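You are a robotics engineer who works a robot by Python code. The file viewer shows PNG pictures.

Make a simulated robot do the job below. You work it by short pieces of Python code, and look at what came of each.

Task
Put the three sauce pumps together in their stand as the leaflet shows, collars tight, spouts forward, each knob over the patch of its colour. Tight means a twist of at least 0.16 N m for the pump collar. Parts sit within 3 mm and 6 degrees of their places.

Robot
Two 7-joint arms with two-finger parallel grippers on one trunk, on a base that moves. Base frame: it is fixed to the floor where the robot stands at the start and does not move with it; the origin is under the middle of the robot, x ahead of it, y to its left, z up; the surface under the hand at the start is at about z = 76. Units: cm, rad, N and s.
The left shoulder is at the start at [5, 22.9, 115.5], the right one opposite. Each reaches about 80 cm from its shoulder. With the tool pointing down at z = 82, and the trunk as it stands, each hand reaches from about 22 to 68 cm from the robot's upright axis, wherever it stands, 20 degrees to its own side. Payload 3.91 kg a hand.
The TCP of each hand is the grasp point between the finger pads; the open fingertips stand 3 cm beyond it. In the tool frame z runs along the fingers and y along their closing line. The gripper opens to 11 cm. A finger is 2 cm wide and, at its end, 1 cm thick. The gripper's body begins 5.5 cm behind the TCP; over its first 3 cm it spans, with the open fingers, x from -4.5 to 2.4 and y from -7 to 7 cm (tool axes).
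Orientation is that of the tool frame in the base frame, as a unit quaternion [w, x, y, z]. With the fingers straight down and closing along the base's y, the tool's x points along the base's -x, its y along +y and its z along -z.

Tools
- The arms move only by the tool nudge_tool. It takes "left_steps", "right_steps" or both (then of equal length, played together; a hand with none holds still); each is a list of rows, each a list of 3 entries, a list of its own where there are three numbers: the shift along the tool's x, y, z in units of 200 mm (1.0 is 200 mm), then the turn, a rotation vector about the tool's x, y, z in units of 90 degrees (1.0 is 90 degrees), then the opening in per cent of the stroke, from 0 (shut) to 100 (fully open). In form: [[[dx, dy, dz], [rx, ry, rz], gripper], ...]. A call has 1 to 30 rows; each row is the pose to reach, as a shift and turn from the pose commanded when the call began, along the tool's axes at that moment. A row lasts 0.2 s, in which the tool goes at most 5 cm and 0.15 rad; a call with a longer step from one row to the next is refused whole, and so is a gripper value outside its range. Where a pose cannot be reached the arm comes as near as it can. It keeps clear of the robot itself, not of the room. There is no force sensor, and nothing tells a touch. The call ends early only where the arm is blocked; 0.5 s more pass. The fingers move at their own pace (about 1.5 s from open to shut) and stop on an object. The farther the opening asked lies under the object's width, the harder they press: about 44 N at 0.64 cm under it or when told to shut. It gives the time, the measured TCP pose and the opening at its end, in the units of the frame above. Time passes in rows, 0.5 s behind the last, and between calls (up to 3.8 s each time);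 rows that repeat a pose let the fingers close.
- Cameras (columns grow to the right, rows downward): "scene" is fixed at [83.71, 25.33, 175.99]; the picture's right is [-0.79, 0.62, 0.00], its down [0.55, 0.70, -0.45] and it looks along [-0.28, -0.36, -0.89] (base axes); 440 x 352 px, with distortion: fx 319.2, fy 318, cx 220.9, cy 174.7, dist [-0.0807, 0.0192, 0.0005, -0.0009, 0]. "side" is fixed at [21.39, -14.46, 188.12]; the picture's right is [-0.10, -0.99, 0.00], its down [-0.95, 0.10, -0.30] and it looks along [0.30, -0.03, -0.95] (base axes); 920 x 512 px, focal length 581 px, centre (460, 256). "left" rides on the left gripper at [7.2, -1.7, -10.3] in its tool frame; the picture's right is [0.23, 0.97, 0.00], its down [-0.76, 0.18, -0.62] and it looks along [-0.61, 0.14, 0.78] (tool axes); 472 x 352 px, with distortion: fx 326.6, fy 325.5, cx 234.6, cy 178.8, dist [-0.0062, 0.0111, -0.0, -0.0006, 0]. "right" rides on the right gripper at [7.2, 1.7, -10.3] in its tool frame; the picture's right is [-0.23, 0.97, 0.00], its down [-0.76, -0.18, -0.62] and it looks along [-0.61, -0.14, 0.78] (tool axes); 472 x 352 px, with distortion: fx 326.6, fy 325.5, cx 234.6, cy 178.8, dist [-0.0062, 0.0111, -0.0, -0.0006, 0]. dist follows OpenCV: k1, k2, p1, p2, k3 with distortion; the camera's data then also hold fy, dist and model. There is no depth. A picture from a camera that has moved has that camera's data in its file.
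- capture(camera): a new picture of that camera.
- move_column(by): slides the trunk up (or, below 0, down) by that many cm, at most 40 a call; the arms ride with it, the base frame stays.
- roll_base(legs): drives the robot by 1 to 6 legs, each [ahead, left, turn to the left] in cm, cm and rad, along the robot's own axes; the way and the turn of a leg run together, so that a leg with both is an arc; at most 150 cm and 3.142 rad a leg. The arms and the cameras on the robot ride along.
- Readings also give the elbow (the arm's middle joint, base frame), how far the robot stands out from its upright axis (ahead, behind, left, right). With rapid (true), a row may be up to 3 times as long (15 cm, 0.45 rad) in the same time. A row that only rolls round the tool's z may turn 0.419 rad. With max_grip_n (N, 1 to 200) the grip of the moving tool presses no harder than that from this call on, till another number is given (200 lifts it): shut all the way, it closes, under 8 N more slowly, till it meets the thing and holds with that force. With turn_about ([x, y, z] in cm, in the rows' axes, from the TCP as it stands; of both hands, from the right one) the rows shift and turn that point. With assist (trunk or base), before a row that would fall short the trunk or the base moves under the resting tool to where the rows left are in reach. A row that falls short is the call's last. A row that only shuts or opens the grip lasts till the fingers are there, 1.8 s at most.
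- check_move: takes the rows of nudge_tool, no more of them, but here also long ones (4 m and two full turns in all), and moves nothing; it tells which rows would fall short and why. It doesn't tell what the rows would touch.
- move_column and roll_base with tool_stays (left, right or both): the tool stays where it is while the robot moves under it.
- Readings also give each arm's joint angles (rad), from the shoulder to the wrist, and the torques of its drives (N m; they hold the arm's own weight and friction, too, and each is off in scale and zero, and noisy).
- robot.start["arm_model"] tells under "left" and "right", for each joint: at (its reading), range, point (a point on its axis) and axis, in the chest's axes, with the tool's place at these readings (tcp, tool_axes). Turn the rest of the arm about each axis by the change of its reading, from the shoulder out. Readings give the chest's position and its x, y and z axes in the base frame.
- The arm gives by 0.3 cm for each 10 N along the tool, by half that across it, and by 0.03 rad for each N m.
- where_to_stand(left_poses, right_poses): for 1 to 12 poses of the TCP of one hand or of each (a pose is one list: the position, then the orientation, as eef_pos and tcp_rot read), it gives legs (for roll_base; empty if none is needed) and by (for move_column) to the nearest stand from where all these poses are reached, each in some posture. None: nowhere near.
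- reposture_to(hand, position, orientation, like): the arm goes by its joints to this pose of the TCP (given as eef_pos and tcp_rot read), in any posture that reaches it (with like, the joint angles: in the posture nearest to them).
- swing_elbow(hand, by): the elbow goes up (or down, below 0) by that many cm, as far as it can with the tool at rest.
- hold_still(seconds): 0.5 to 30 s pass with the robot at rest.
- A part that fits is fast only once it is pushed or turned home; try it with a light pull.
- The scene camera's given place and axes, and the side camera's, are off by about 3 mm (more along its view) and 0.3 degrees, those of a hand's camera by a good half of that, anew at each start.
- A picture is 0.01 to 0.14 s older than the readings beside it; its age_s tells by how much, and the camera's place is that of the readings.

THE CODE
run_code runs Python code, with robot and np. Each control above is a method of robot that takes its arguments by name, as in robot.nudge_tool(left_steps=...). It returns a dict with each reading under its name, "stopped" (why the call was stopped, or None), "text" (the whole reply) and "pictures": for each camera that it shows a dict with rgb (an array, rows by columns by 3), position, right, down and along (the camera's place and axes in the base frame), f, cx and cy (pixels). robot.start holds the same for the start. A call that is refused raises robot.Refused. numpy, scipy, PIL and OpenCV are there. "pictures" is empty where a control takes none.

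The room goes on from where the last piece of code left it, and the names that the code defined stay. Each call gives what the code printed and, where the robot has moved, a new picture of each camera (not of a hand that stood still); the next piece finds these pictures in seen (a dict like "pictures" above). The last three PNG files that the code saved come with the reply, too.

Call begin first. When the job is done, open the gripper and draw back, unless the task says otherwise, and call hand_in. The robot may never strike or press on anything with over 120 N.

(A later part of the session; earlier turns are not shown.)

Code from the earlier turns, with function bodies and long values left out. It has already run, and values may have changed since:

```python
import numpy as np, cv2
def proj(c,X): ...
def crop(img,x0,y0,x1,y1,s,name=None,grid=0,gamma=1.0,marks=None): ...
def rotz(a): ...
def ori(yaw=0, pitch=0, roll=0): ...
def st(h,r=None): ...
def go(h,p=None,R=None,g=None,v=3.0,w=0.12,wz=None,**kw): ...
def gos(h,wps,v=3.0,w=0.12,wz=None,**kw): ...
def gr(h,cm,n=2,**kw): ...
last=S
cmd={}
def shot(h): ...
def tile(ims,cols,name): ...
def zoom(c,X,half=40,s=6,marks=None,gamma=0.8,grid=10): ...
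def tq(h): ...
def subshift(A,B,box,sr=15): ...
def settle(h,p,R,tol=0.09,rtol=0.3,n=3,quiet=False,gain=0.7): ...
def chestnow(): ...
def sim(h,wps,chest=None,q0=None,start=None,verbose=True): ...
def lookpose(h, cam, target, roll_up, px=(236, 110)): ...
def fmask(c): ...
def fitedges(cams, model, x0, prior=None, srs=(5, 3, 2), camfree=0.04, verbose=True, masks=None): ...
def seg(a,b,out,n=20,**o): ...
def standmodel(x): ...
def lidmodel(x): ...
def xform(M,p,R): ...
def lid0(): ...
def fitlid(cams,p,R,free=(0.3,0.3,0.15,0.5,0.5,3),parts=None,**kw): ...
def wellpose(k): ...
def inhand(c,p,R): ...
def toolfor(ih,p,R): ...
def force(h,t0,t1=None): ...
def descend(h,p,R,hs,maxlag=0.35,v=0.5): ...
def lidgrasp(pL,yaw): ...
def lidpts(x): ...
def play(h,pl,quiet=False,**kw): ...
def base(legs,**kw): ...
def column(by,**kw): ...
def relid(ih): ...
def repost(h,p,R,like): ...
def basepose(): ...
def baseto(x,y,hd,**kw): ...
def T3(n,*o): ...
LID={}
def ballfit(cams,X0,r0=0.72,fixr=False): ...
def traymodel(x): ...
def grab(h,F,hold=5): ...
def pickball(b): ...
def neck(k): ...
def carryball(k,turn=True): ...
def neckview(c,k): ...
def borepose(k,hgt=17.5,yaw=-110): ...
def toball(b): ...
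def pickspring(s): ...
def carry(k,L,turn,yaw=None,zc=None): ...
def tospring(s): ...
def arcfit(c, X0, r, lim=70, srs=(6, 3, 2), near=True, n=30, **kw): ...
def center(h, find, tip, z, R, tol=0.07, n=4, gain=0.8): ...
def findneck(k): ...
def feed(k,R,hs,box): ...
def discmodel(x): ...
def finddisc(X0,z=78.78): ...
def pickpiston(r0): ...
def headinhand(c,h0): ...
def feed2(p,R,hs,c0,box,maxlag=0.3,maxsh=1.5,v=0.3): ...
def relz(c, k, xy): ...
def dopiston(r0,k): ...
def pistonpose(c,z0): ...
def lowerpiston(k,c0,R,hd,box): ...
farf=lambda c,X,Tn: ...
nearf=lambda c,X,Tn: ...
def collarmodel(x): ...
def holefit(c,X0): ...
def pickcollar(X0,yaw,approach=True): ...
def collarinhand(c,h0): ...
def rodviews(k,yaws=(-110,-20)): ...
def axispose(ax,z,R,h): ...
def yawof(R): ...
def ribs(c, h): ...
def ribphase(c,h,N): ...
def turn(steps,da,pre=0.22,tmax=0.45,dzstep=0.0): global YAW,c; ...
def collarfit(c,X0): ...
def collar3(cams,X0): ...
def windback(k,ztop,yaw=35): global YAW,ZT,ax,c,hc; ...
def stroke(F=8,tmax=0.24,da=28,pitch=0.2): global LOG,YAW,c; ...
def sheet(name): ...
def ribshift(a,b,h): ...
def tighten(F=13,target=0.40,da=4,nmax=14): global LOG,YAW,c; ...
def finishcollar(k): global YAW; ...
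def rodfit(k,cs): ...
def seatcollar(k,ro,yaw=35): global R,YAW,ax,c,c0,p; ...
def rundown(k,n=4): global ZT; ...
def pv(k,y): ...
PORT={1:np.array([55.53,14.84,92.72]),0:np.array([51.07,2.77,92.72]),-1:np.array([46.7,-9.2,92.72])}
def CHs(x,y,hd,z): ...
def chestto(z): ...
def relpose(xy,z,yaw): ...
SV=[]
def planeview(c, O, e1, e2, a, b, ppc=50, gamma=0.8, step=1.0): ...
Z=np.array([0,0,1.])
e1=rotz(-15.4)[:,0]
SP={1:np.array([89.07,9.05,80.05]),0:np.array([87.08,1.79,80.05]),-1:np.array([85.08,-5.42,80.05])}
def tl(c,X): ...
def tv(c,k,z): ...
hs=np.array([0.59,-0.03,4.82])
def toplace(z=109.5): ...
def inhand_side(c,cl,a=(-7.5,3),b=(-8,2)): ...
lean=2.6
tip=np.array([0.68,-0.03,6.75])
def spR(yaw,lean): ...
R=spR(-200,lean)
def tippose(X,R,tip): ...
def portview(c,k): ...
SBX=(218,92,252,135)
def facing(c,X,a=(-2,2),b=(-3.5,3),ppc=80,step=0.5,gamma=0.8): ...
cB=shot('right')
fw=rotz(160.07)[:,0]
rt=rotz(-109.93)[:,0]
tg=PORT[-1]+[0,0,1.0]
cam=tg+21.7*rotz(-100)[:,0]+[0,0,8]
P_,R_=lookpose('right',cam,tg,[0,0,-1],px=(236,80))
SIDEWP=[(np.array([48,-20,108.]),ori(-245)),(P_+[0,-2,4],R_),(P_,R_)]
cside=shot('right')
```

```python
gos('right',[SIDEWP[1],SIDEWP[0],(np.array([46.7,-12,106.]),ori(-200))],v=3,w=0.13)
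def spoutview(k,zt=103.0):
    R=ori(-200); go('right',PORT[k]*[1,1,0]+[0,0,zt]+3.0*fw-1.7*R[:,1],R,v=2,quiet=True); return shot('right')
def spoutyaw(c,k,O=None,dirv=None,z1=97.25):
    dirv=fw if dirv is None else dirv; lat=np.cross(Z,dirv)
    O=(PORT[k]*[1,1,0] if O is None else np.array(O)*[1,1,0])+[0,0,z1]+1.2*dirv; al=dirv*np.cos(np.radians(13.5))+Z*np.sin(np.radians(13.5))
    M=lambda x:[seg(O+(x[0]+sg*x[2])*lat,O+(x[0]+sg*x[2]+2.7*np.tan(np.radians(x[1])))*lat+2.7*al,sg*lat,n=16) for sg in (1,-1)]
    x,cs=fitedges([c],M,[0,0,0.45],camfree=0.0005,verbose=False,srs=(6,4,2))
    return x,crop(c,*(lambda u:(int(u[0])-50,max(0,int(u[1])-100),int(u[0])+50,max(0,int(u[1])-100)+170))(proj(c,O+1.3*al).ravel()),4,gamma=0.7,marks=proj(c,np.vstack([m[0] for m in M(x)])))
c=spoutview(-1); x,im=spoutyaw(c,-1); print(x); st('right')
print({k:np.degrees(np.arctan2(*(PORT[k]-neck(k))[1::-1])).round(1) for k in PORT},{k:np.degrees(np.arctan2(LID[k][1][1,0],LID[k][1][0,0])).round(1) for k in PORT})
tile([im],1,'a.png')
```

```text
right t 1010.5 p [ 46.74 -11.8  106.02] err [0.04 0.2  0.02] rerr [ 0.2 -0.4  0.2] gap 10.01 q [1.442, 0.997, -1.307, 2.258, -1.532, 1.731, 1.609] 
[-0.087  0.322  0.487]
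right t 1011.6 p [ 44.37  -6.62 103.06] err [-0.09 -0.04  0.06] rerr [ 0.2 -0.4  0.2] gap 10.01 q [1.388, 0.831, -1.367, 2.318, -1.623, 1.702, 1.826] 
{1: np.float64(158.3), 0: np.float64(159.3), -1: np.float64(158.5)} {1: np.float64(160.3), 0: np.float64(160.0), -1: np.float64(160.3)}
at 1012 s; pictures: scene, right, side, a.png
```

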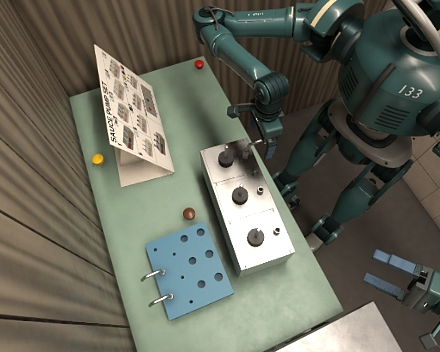

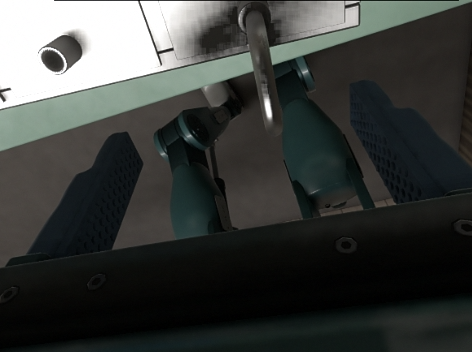

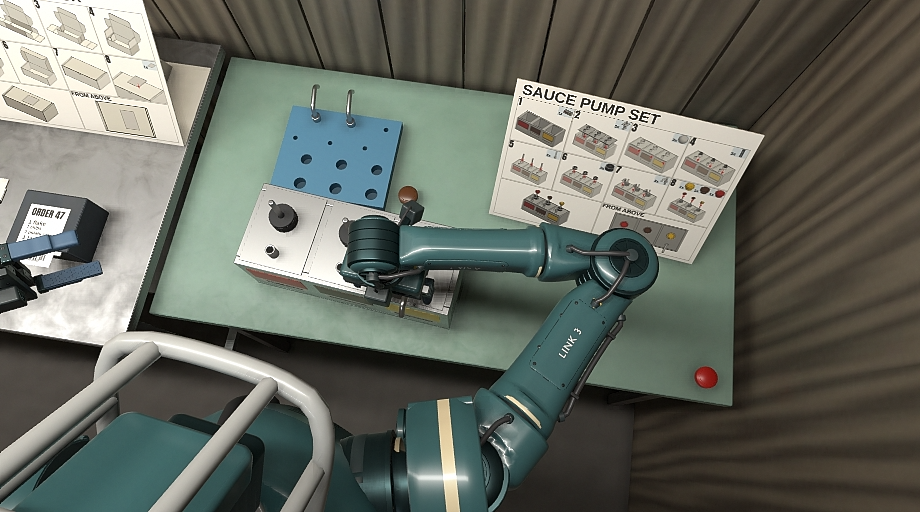

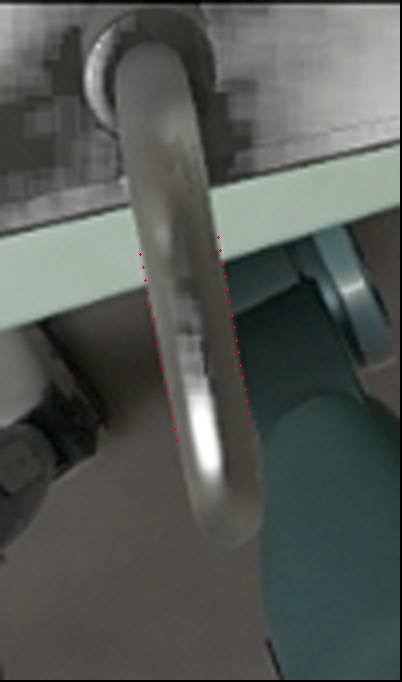

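```python
def topick():
    go('right',[cmd['right'][0][0],cmd['right'][0][1],108],None,v=2.5,quiet=True)
    gos('right',[(np.array([56,-11,108.]),ori(-110)),relpose((56,-21),108,-40)],v=3,w=0.14)
    baseto(17,19,25); go('right',[82,8,104],ori(-15),v=3,quiet=True); chestto(116)
def hoverspout(j):
    global c
    R=ori(-15.4); gr('right',3.0,n=2,quiet=True)
    go('right',SP[j]+[0,0,11]+0.55*e1-1.7*R[:,1],R,v=3,quiet=True); go('right',SP[j]+[0,0,8.5]+0.55*e1-1.7*R[:,1],R,v=1.5,quiet=True); gr('right',7.0,n=5,quiet=True); c=shot('right')
    X,q=arcfit(c,[SP[j][0],SP[j][1],78.55],0.9,lim=70); print('ferrule',X.round(2),round(q,2)); SP[j][:2]=X[:2]
    x,im=spoutyaw(c,j,O=X,dirv=e1,z1=82.5); print('lateral, heading, r',x.round(2)); return x,im
topick(); x,im=hoverspout(0); tile([im],1,'a.png'); st('right')
```

```text
right t 1017.0 p [ 68.47 -12.42 108.23] err [0.02 0.04 0.23] rerr [-0.2 -0.2  0.4] gap 10.01 q [1.534, 0.578, -1.332, 1.278, -1.67, 1.768, -1.763] 
base [16.44, 18.86, 0.444] [16.78, 18.52, 122.06] None []
column [16.85, 18.51, 116.18] None
ferrule [87.04  1.67 78.55] 0.06
lateral, heading, r [-0.07  4.7   0.27]
right t 1030.8 p [87.07 -0.32 88.44] err [-0.09 -0.32 -0.11] rerr [-0.1  0.   0.3] gap 6.94 q [1.297, 0.873, -1.347, 0.899, -1.716, 1.471, -2.424]
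at 1031 s; pictures: scene, right, left, side, a.png
```

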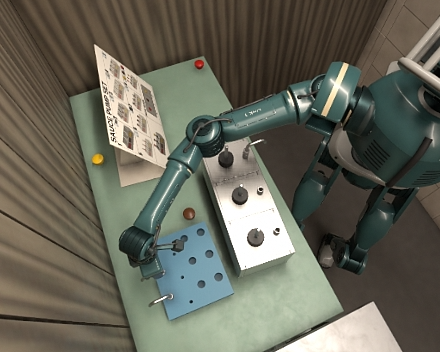

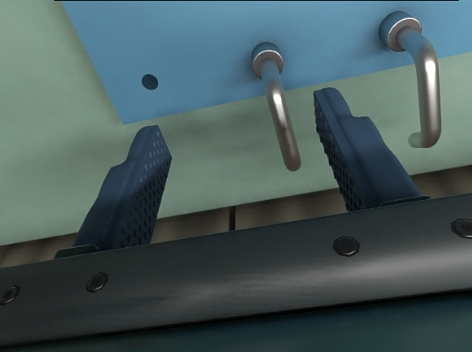

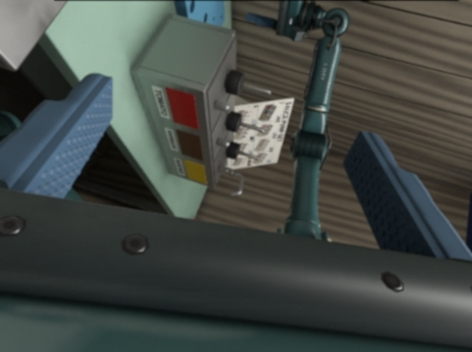

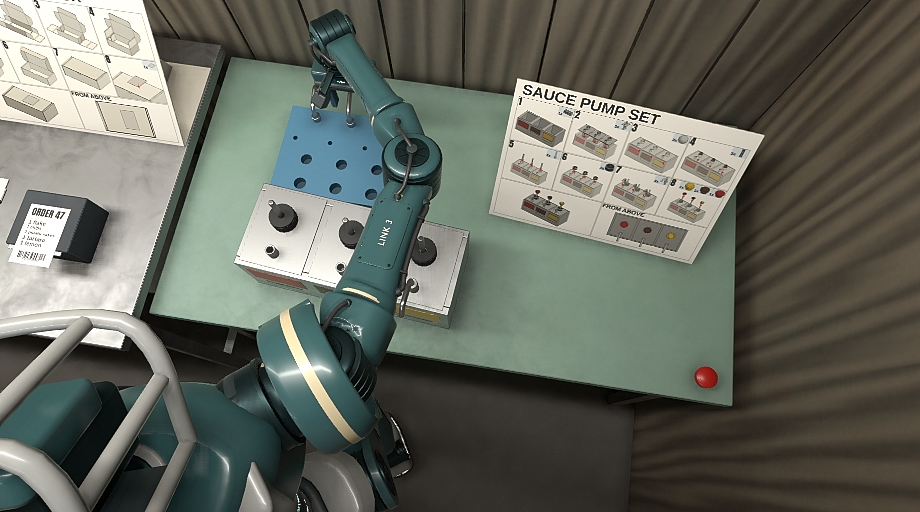

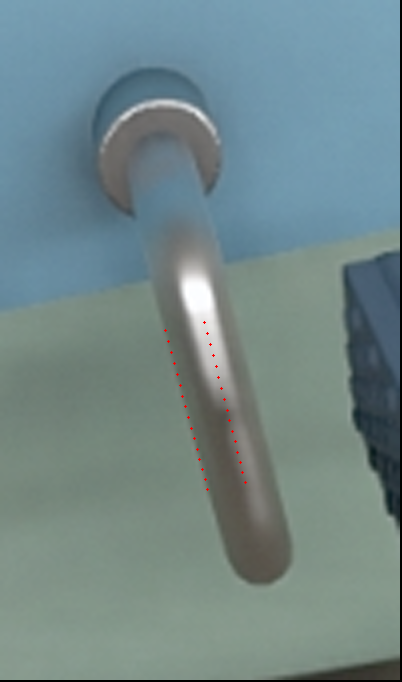

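```python
def tubeview(c,X,hd,z1=82.5):
    d=rotz(hd)[:,0]; lat=np.cross(Z,d); al=d*np.cos(np.radians(13.5))+Z*np.sin(np.radians(13.5))
    O=np.array([X[0],X[1],z1])+1.2*d
    return planeview(c,O,-lat,al,(-1.5,1.5),(-2.5,5),ppc=100,step=0.5)
tile([tubeview(c,SP[0],h_) for h_ in (-15.4,-11)]+[tubeview(SV[0],SP[1],h_) for h_ in (-15.4,-11)],4,'a.png')
```

```text
at 1031 s; pictures: a.png
```

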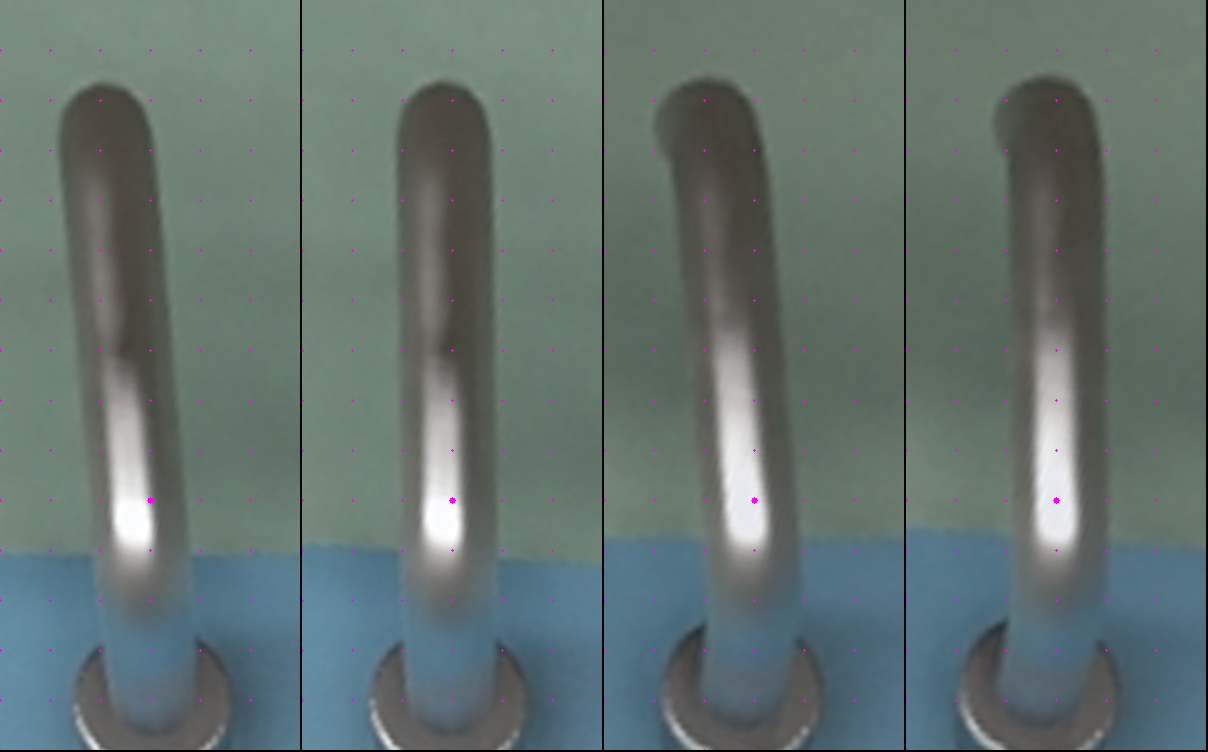

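```python
def pickspout(j,ys=-10.8):
    global cB,hs,tip
    R=ori(ys); es=rotz(ys)[:,0]; pg=np.array([SP[j][0],SP[j][1],83.35])+0.57*es
    gr('right',3.0,n=6,quiet=True); print('gap',last['right_finger_gap']); assert last['right_finger_gap']<3.6
    go('right',pg+[0,0,4],R,v=1.5,quiet=True); go('right',pg+[0,0,1],R,v=1,quiet=True); go('right',pg,R,v=0.5,quiet=True)
    find=lambda c: arcfit(c,[SP[j][0],SP[j][1],78.55],0.9,lim=65)
    cA,X=center('right',find,[0.58,0,4.8],83.35,R,tol=0.08,n=3)
    grab('right',20,hold=6); cB=shot('right'); t0=tq('right'); X,q=find(cB); h=tl(cB,X); print('in hand',h.round(2),round(q,2))
    assert 0.8<cB['gap']<1.0
    p=cmd['right'][0].copy(); cs=[]
    for dz in (0.5,1.2,2.0,3.0,4.5):
        go('right',p+[0,0,dz],None,v=0.3,quiet=True); c=shot('right'); cs.append(c); sh=subshift(cB,c,(215,90,255,135))
        print(dz,(c['P']-cmd['right'][0]).round(2),force('right',t0).round(1),sh.round(2),c['gap'])
        if np.abs(sh).max()>1.5: break
    hs=h; tip=np.array([h[0]+0.09,h[1],h[2]+1.93])
    tile([zoom(x,x['P']+x['R']@[0.5,0,4.5],half=55,s=2.8,gamma=0.8,grid=0) for x in [cA]+cs],6,'a.png')
pickspout(0)
```

```text
gap 2.99
  centre 0 off [0.02 0.1  0.23] fit 0.04 rot [-0.  -0.1 -0.4]
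  centre 1 off [ 0.08  0.07 -0.01] fit 0.04 rot [ 0.1 -0.1 -0.3]
  centre 2 off [ 0.08  0.08 -0.04] fit 0.05 rot [ 0.  -0.  -0.3]
  centre 3 off [-0.01  0.02  0.02] fit 0.03 rot [ 0.   0.  -0.3]
gap 0.89
in hand [ 0.63 -0.04  4.82] 0.03
0.5 [-0.03 -0.12 -0.2 ] [-1.5 -0.1 -2. ] [ 0.01 -0.01] 0.89
1.2 [-0.06 -0.03 -0.12] [-2.5 -0.1 -0.9] [-0.   -0.01] 0.89
2.0 [-0.09 -0.08 -0.08] [-2.3  0.  -1.2] [ 0.   -0.02] 0.89
3.0 [-0.23  0.01 -0.17] [-2.   0.8 -1.2] [ 0.02 -0.04] 0.89
4.5 [-0.21 -0.15 -0.15] [-2.2  0.  -0.9] [ 0.04 -0.06] 0.89
at 1046 s; pictures: scene, right, side, a.png
```

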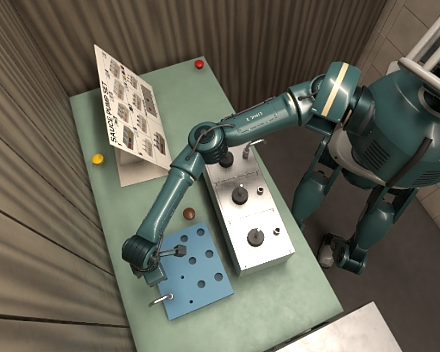

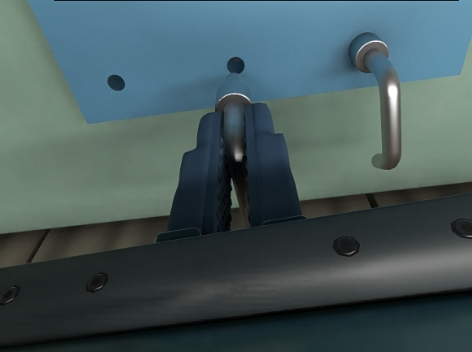

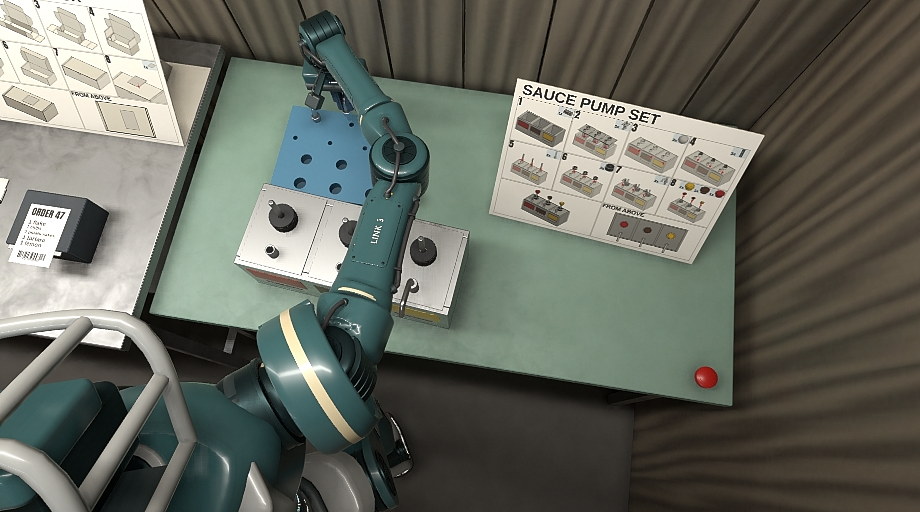

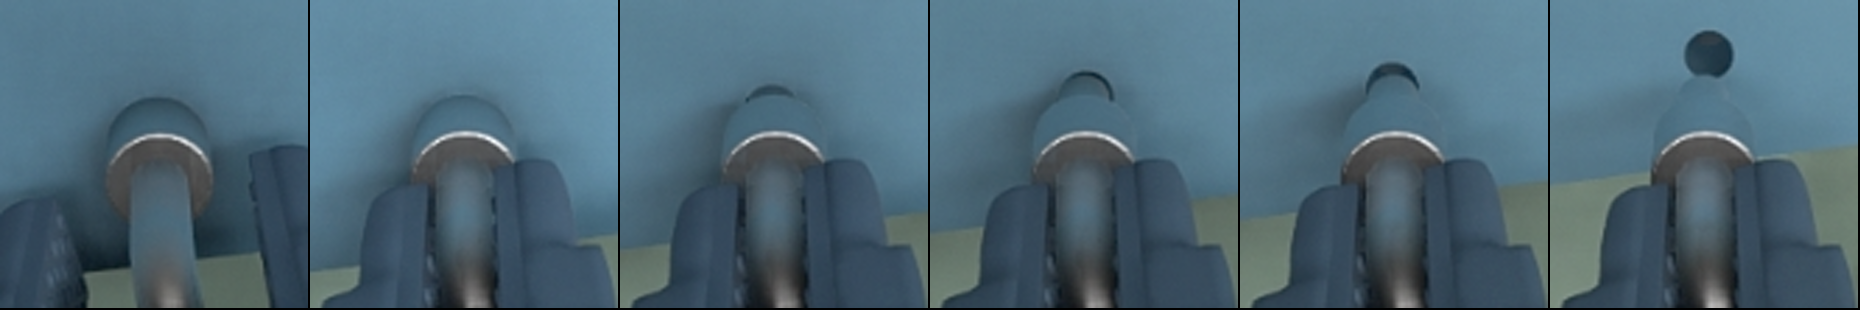

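```python
def hoverport(k,yaw=-200.6):
    global R,c
    R=spR(yaw,lean)
    gos('right',[(np.array([60,-6,109.5]),ori(-110)),(tippose(PORT[k]+[0,0,10],R,tip),R)],v=3,w=0.14)
    P_=tippose(PORT[k]+[0,0,2.2],R,tip); go('right',P_,R,v=1.5,quiet=True); settle('right',P_,R,n=2)
    find=lambda c: arcfit(c,[PORT[k][0],PORT[k][1],90.19],0.88,lim=65)
    ext=tip+4.7*np.array([np.sin(np.radians(lean)),0,np.cos(np.radians(lean))])
    c,X=center('right',find,tip,P_[2],R,tol=0.06,n=3)
    X,ims=portview(c,k); tile(ims,2,'a.png'); st('right'); return X
toplace(); k=0; X=hoverport(0)
```

```text
column [16.75, 18.71, 121.06] None
base [12.24, 7.9, -0.007] [12.12, 7.88, 121.13] None []
right t 1054.6 p [ 67.82 -12.9  109.36] err [0. 0. 0.] rerr [0. 0. 0.] gap 0.89 q [1.566, 0.557, -1.319, 1.272, -1.655, 1.808, -1.742] 
right t 1059.9 p [ 50.6    2.96 109.41] err [-0.07  0.09 -0.08] rerr [ 0.1 -0.1 -0. ] gap 0.89 q [1.672, 0.44, -1.454, 1.874, -1.391, 1.682, 1.808] 
settle 2 err [ 0.02 -0.04 -0.09] [-0.37  0.04 -0.05]
  centre 0 off [0.08 0.2  0.09] fit 0.08 rot [ 0.4 -0.   0.1]
  centre 1 off [0.07 0.07 0.03] fit 0.08 rot [ 0.4 -0.1  0. ]
  centre 2 off [ 0.   -0.01  0.05] fit 0.07 rot [ 0.4 -0.1  0.1]
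port base [51.13  2.85 90.19] 0.07 tip [51.13  2.85 94.87] off [ 0.   -0.01 -4.68]
right t 1063.6 p [ 50.79   2.9  101.68] err [-0.   -0.19 -0.07] rerr [-0.5  0.  -0.1] gap 0.89 q [1.541, 0.443, -1.559, 1.89, -1.55, 1.574, 1.801]
at 1064 s; pictures: scene, right, left, side, a.png
```

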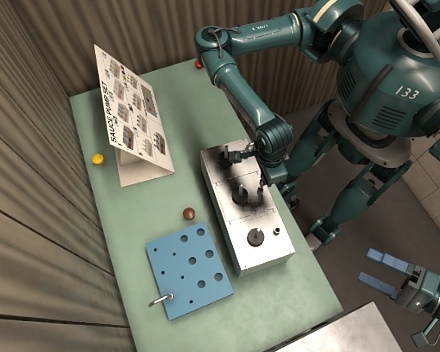

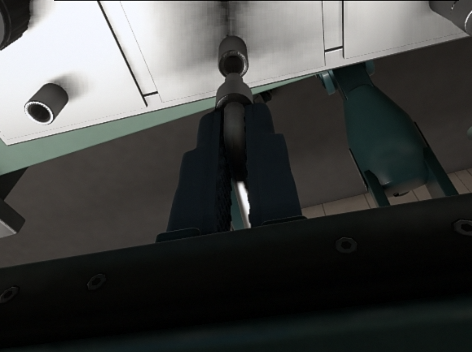

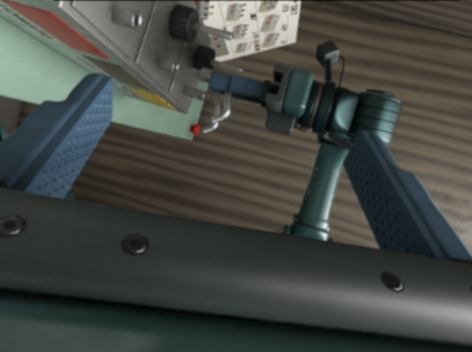

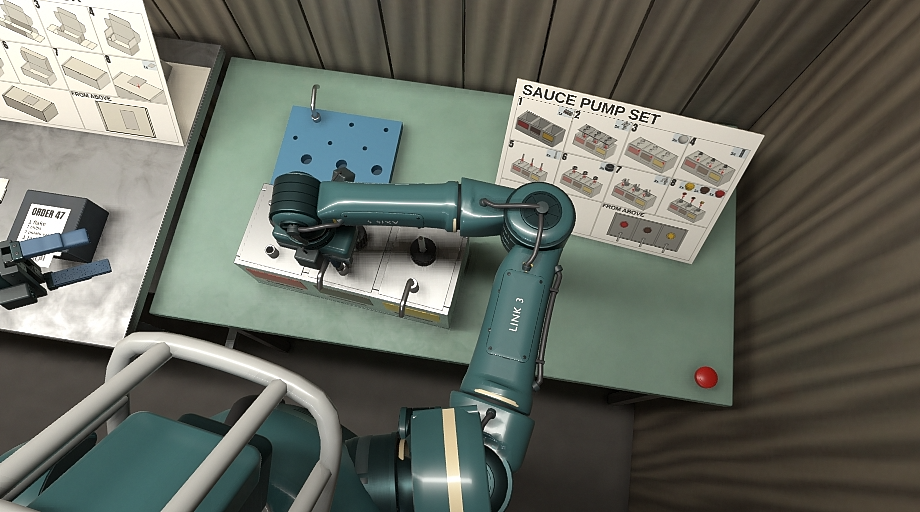

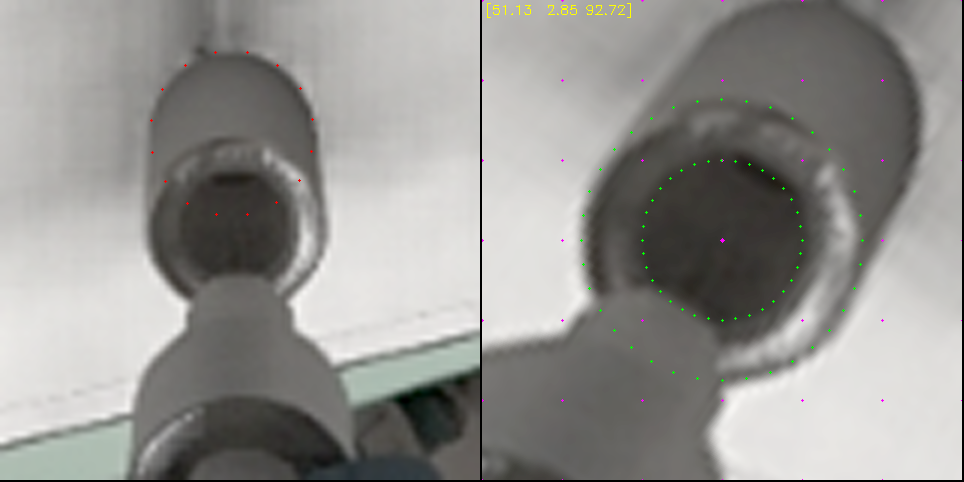

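```python
c0=c; p=cmd['right'][0].copy(); p[2]=tippose(PORT[k],R,tip)[2]
cs=feed2(p,R,[1.0,0.4,0.0,-0.4,-0.8,-1.2,-1.5,-1.7,-1.9],c0,SBX,maxlag=0.3,maxsh=1.5); c=cs[-1]
zseat=c['P'][2]; print(zseat)
if zseat<98.05:
    t0=tq('right'); base_=zseat-p[2]
    cs2=feed2(p,R,[base_-0.4,base_-0.7,base_-1.0,base_-1.2],c0,SBX,maxlag=1.3,maxsh=3); robot.hold_still(seconds=1.0)
    cs3=[]
    for dz in (-0.3,0.0,0.2,0.35,0.5):
        go('right',p+[0,0,base_+dz],R,v=0.2,quiet=True); x=shot('right'); cs3.append(x)
        print(dz,'z',x['P'][2].round(2),'err',(x['P']-cmd['right'][0]).round(2),'F',force('right',t0).round(1),'shift',subshift(c0,x,SBX).round(1),'port shift',subshift(cs2[-1],x,(215,52,253,76)).round(2))
    go('right',p+[0,0,base_-0.25],R,v=0.2,quiet=True); c=shot('right'); st('right')
    tile([zoom(x,x['P']+x['R']@[0.6,0,5.5],half=45,s=3.3,gamma=0.6,grid=0) for x in [cs[-1],cs2[-1],cs3[1],cs3[-2],cs3[-1],c]],6,'a.png')
```

```text
+1.00 z 100.40 err [-0.16 -0.19 -0.09] F [-0.2  0.5 -0.3] shift [-0.  0.] gap 0.89
+0.40 z 99.85 err [-0.01 -0.08 -0.05] F [0.2 0.  1. ] shift [-0.1  0. ] gap 0.89
+0.00 z 99.42 err [-0.05 -0.12 -0.08] F [0.2 0.2 0.3] shift [-0.1  0. ] gap 0.89
-0.40 z 98.97 err [-0.1  -0.1  -0.13] F [0.4 0.3 0.3] shift [-0.1  0. ] gap 0.89
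-0.80 z 98.60 err [ 0.02 -0.07 -0.1 ] F [-0.  -0.2  0.6] shift [-0.  0.] gap 0.89
-1.20 z 98.22 err [-0.04 -0.1  -0.07] F [-1.5  1.9  0.2] shift [-0.  0.] gap 0.89
-1.50 z 98.00 err [-0.04 -0.14  0.01] F [0.3 2.1 1.7] shift [-0.  0.] gap 0.89
-1.70 z 97.82 err [-0.11 -0.08  0.03] F [0.5 1.7 0.7] shift [-0.1  0. ] gap 0.89
-1.90 z 97.72 err [-0.08 -0.12  0.12] F [-0.3 -0.4  7.9] shift [-0.  0.] gap 0.89
97.71659952850604
-2.18 z 97.69 err [-0.14 -0.07  0.37] F [-0.1 -1.   5.8] shift [-0.  0.] gap 0.89
-2.48 z 97.78 err [-0.18 -0.09  0.76] F [-0.4 -1.1 11.4] shift [-0.  -0.1] gap 0.89
-2.78 z 97.76 err [-0.19 -0.08  1.05] F [-1.5 -2.6 18.6] shift [-0.  -0.1] gap 0.9
-2.98 z 97.55 err [-0.14 -0.18  1.03] F [-2.3 -1.5 20.2] shift [0.  0.9] gap 0.92
-0.3 z 97.54 err [-0.1  -0.12  0.12] F [ 0.8  1.3 -3.7] shift [0.1 1.5] port shift [-0.07  0.37]
0.0 z 97.72 err [-0.06 -0.16  0.01] F [ 0.3  0.7 -9.7] shift [0.1 1.5] port shift [0.63 0.1 ]
0.2 z 97.87 err [ 0.08 -0.   -0.04] F [ 0.5  1.1 -8.9] shift [0.  1.5] port shift [ 0.85 -1.43]
0.35 z 97.92 err [-0.15 -0.1  -0.14] F [ 0.8  1.3 -8.2] shift [-0.   1.5] port shift [-0.58 -2.85]
0.5 z 98.13 err [-0.2  -0.04 -0.08] F [ 1.1  1.1 -9.3] shift [-0.   1.5] port shift [-0.67 -3.78]
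right t 1077.6 p [50.84  2.91 97.49] err [ 0.05 -0.18  0.02] rerr [-0.2  0.3  0.1] gap 0.89 q [1.468, 0.442, -1.609, 1.874, -1.634, 1.515, 1.787]
at 1078 s; pictures: scene, right, side, a.png
```

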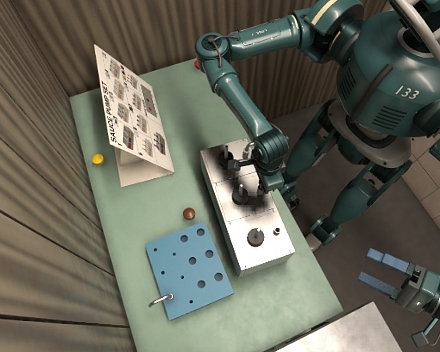

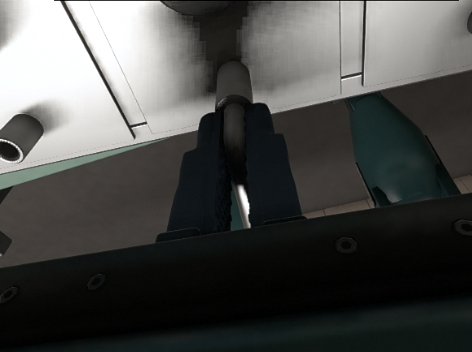

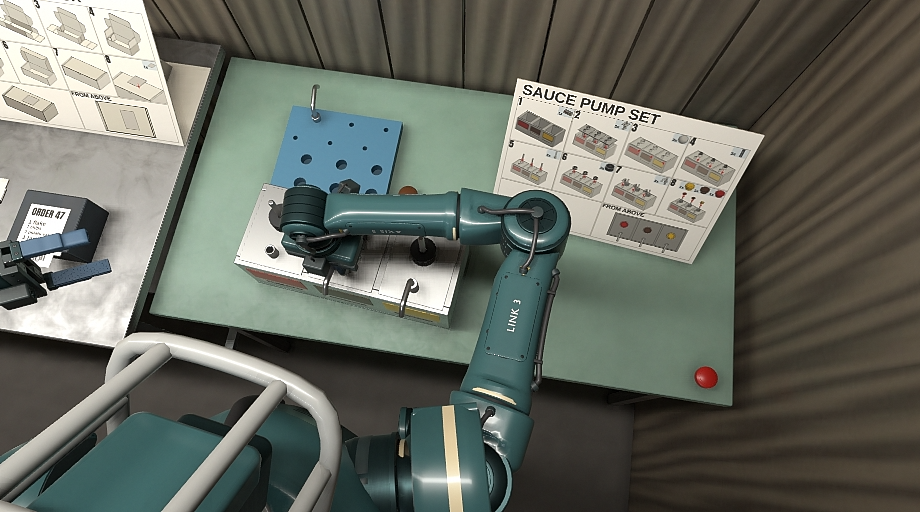

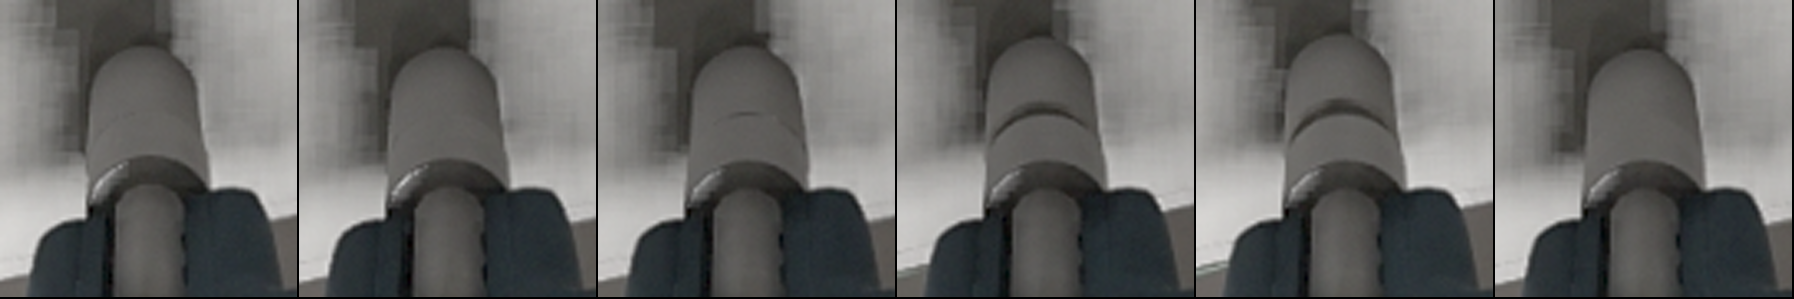

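```python
def releasespout(k):
    global c
    cA=shot('right'); gr('right',1.5,n=3,quiet=True); gr('right',3.2,n=3,quiet=True); cC=shot('right'); assert cC['gap']>2.8
    go('right',cmd['right'][0]+[0,0,6],None,v=1.5,quiet=True); gr('right',9,n=4,quiet=True)
    c=spoutview(k); tile([zoom(x,x['P']+x['R']@[0.6,0,3.5],half=70,s=3.3,gamma=0.6,grid=0) for x in (cA,cC)]+[tubeview(c,PORT[k],160.07,97.25)],3,'a.png')
    print(spoutyaw(c,k)[0].round(2))
releasespout(0)
```

```text
[-0.06  3.46  0.43]
at 1083 s; pictures: scene, right, side, a.png
```

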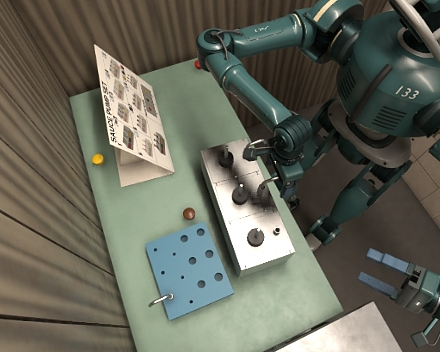

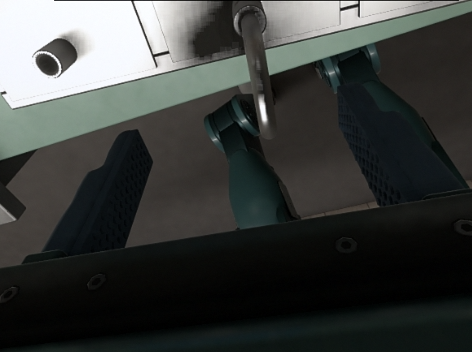

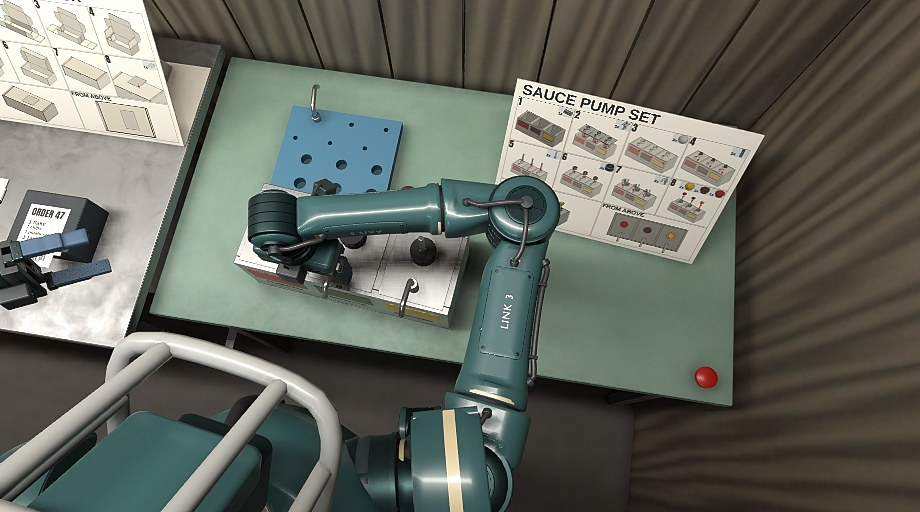

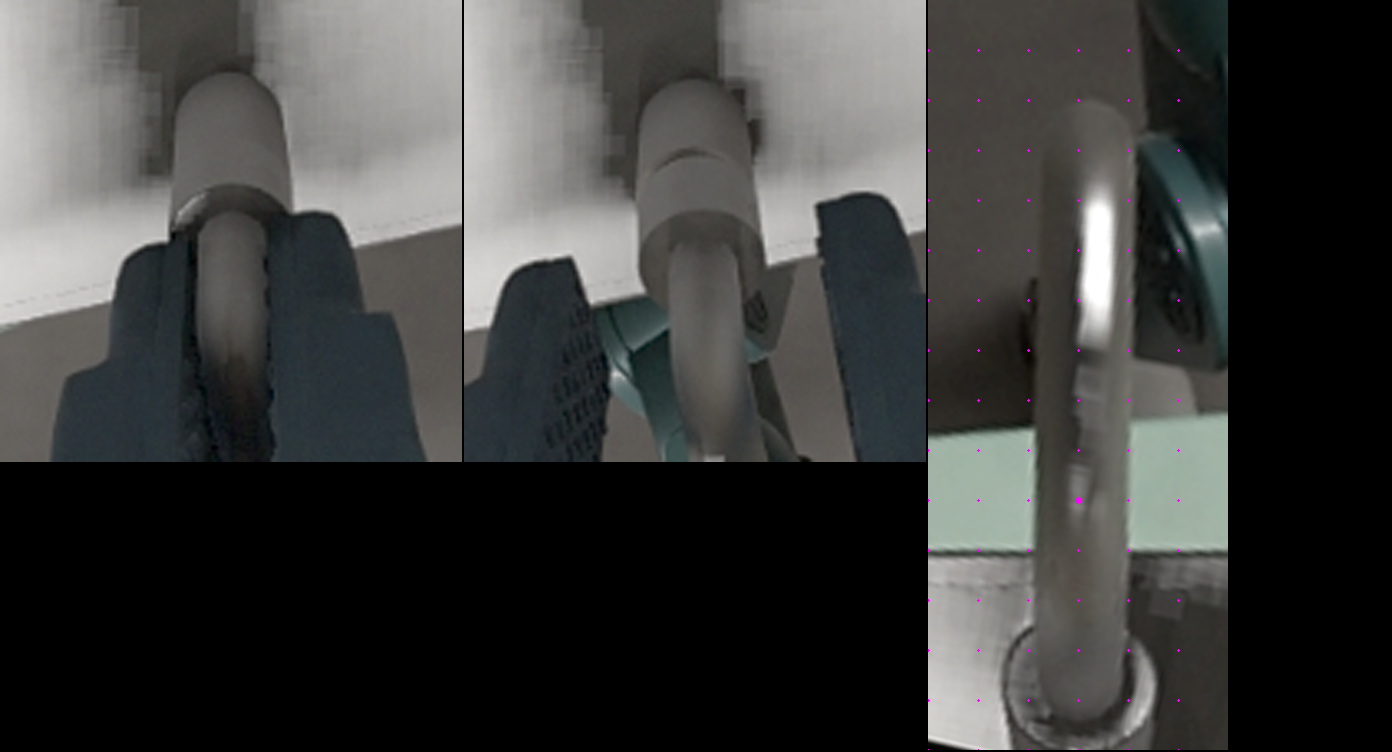

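```python
topick(); x,im=hoverspout(1); st('right'); pickspout(1)
```

```text
right t 1088.8 p [ 68.29 -13.61 107.86] err [ 0.2  -0.12 -0.14] rerr [-0.3  0.1  0.2] gap 8.99 q [1.59, 0.579, -1.424, 1.257, -1.606, 1.731, -1.77] 
base [16.87, 18.98, 0.441] [16.86, 19.02, 121.48] None []
column [16.78, 19.07, 116.03] None
ferrule [88.98  8.99 78.55] 0.03
lateral, heading, r [0.   4.51 0.34]
right t 1101.9 p [89.07  7.54 88.4 ] err [-0.08  0.28 -0.15] rerr [ 0.   0.2 -0. ] gap 6.98 q [1.377, 0.618, -1.45, 0.628, -1.669, 1.45, -2.429] 
gap 3.0
  centre 0 off [ 0.02 -0.05  0.17] fit 0.06 rot [-0.  -0.2  0.3]
gap 0.9
in hand [ 0.53 -0.03  4.7 ] 0.06
0.5 [-0.    0.08 -0.  ] [ 1.9 -0.2 -2.3] [-0.04 -0.01] 0.9
1.2 [ 0.02  0.15 -0.01] [ 0.7 -0.6 -1.2] [-0.08 -0.01] 0.9
2.0 [-0.09  0.07 -0.  ] [ 0.3 -0.3 -1.2] [-0.07 -0.01] 0.9
3.0 [-0.02  0.14  0.13] [ 0.3  0.6 -1.3] [-0.04 -0.02] 0.9
4.5 [-0.04 -0.   -0.12] [ 0.2 -0.6 -1.1] [-0.01 -0.04] 0.9
at 1117 s; pictures: scene, right, left, side, a.png
```

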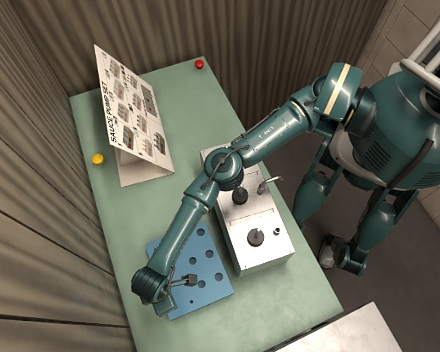

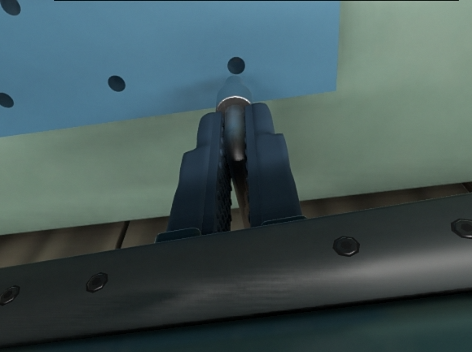

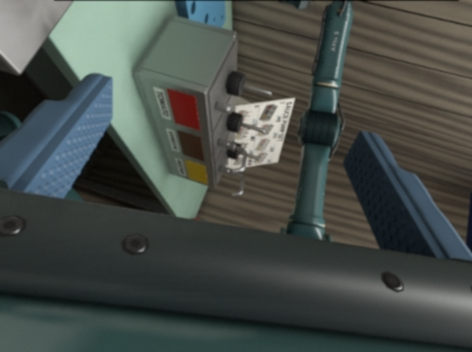

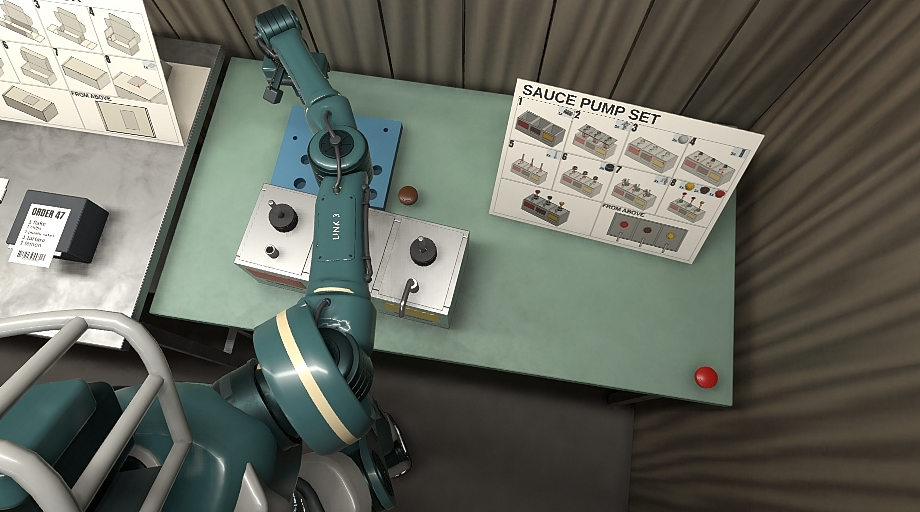

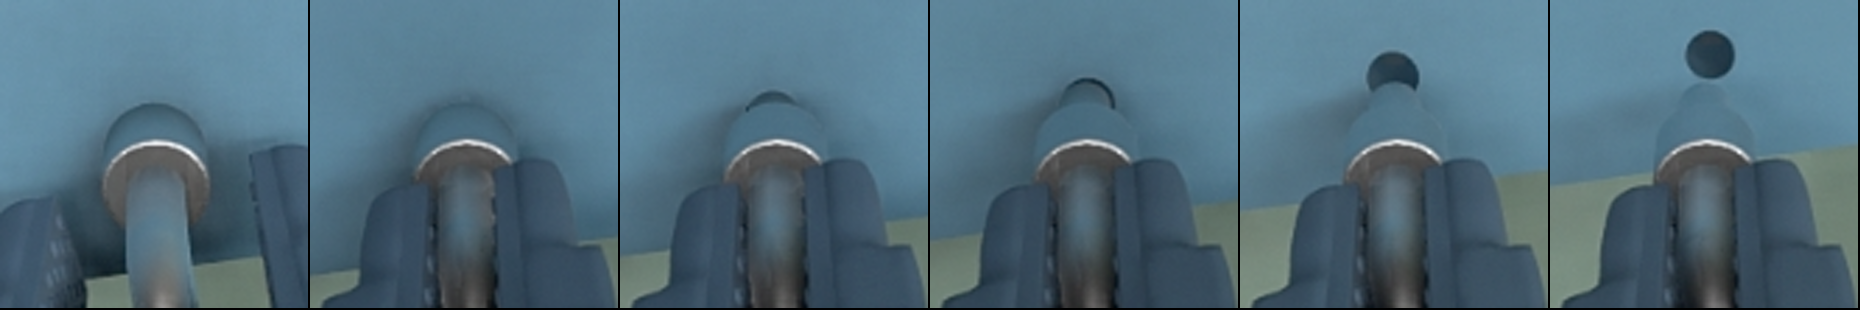

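```python
toplace(); k=1; X=hoverport(1)
```

```text
column [16.78, 19.14, 121.28] None
base [12.08, 8.0, -0.001] [12.0, 8.2, 121.55] None []
right t 1126.0 p [ 68.12 -12.73 109.3 ] err [0. 0. 0.] rerr [0. 0. 0.] gap 0.9 q [1.628, 0.583, -1.442, 1.271, -1.573, 1.733, -1.761] 
right t 1130.7 p [ 55.24  15.01 109.5 ] err [0.02 0.09 0.12] rerr [ 0.2  0.  -0.4] gap 0.9 q [1.669, 0.045, -1.477, 1.395, -1.447, 1.676, 1.731] 
settle 2 err [ 0.03 -0.01  0.07] [-0.16 -0.2   0.23]
  centre 0 off [-0.13  0.02 -0.07] fit 0.08 rot [ 0.2  0.2 -0.2]
  centre 1 off [ 0.05  0.02 -0.04] fit 0.1 rot [ 0.2  0.4 -0.2]
port base [55.47 14.93 90.19] 0.1 tip [55.42 14.91 94.97] off [ 0.05  0.02 -4.78]
right t 1133.9 p [ 55.    14.99 101.59] err [-0.11  0.05  0.05] rerr [-0.2 -0.4  0.2] gap 0.9 q [1.548, 0.052, -1.576, 1.424, -1.553, 1.557, 1.73]
at 1134 s; pictures: scene, right, left, side, a.png
```

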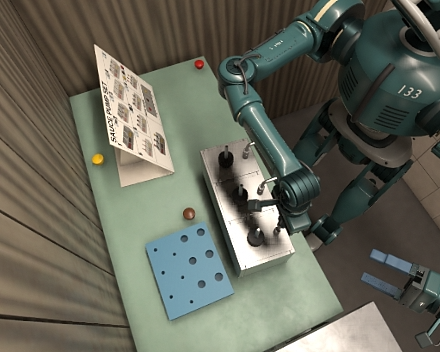

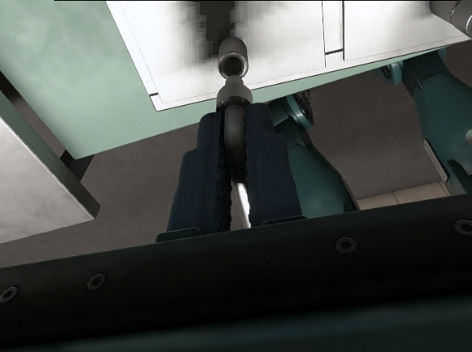

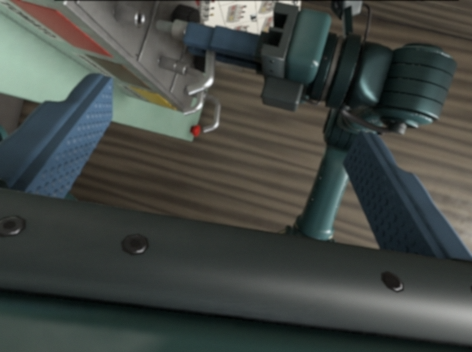

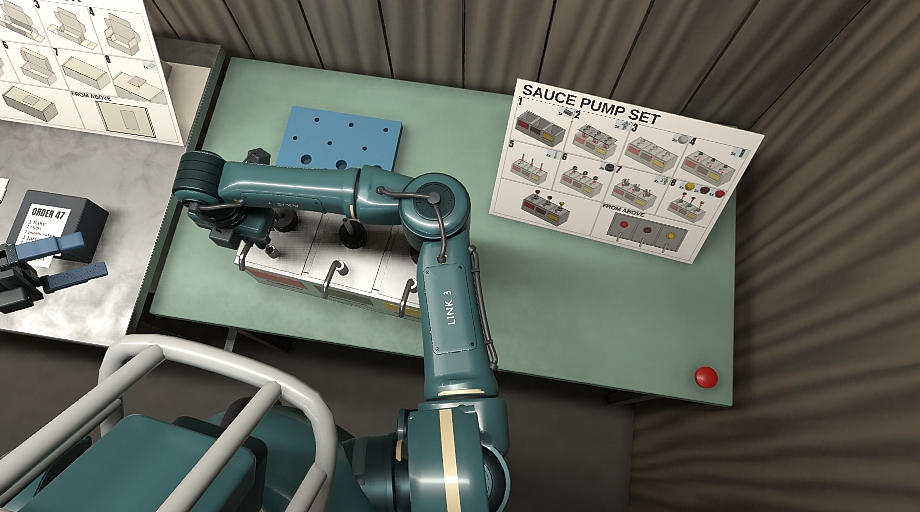

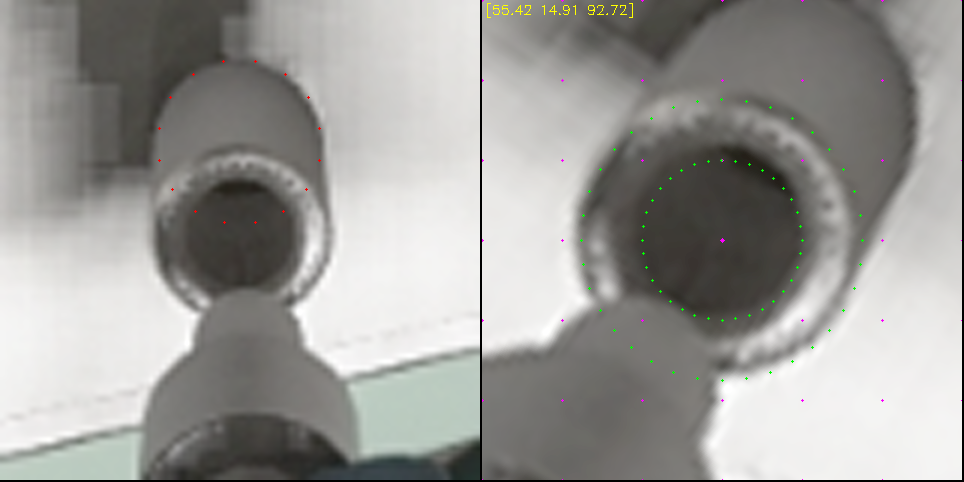

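```python
c0=c; p=cmd['right'][0]+[0.02,0.02,0]; p[2]=tippose(PORT[k],R,tip)[2]
cs=feed2(p,R,[1.0,0.4,0.0,-0.4,-0.8,-1.2,-1.5,-1.7,-1.9,-2.1,-2.3],c0,SBX,maxlag=0.55,maxsh=1.5); c=cs[-1]
zseat=c['P'][2]; print(zseat-hs[2]); cl=shot('left')
go('right',[p[0],p[1],zseat-0.1],R,v=0.2,quiet=True); st('right')
tile([zoom(x,x['P']+x['R']@[0.6,0,5.5],half=45,s=3.3,gamma=0.6,grid=0) for x in cs[-4:]]+[facing(cl,PORT[1],ppc=46,step=0)],5,'a.png')
```

```text
+1.00 z 100.31 err [ 0.08  0.08 -0.07] F [ 0.4 -0.4  1.1] shift [-0.   0.1] gap 0.9
+0.40 z 99.78 err [0.06 0.03 0.01] F [ 0.9 -0.4  1.3] shift [0.  0.1] gap 0.9
+0.00 z 99.44 err [0.03 0.07 0.06] F [ 0.7 -0.2  0.8] shift [0.  0.1] gap 0.9
-0.40 z 98.96 err [-0.06  0.05 -0.02] F [ 2.2 -1.5  0.4] shift [0.  0.1] gap 0.9
-0.80 z 98.56 err [-0.12 -0.03 -0.01] F [2.3 0.6 1.4] shift [0.  0.1] gap 0.9
-1.20 z 98.16 err [-0.   -0.05 -0.01] F [ 1.  -0.7  1.7] shift [0.1 0.1] gap 0.9
-1.50 z 97.89 err [ 0.01 -0.04  0.01] F [ 0.8 -0.6  0.9] shift [0.1 0.1] gap 0.9
-1.70 z 97.73 err [0.05 0.02 0.05] F [ 0.4 -0.7  0.7] shift [0.1 0.1] gap 0.9
-1.90 z 97.73 err [0.05 0.02 0.25] F [ 0.5 -1.   3.9] shift [0.1 0.1] gap 0.9
-2.10 z 97.68 err [0.02 0.02 0.4 ] F [-0.5 -1.9  6.6] shift [0.2 0.1] gap 0.9
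-2.30 z 97.66 err [-0.01  0.05  0.58] F [-0.8 -2.  15.2] shift [ 0.2 -0. ] gap 0.9
92.95601363668072
right t 1142.0 p [55.09 14.86 97.7 ] err [-0.04 -0.1   0.14] rerr [-0.  -0.3  0.2] gap 0.9 q [1.485, 0.049, -1.623, 1.408, -1.606, 1.494, 1.721]
at 1142 s; pictures: scene, right, side, a.png
```

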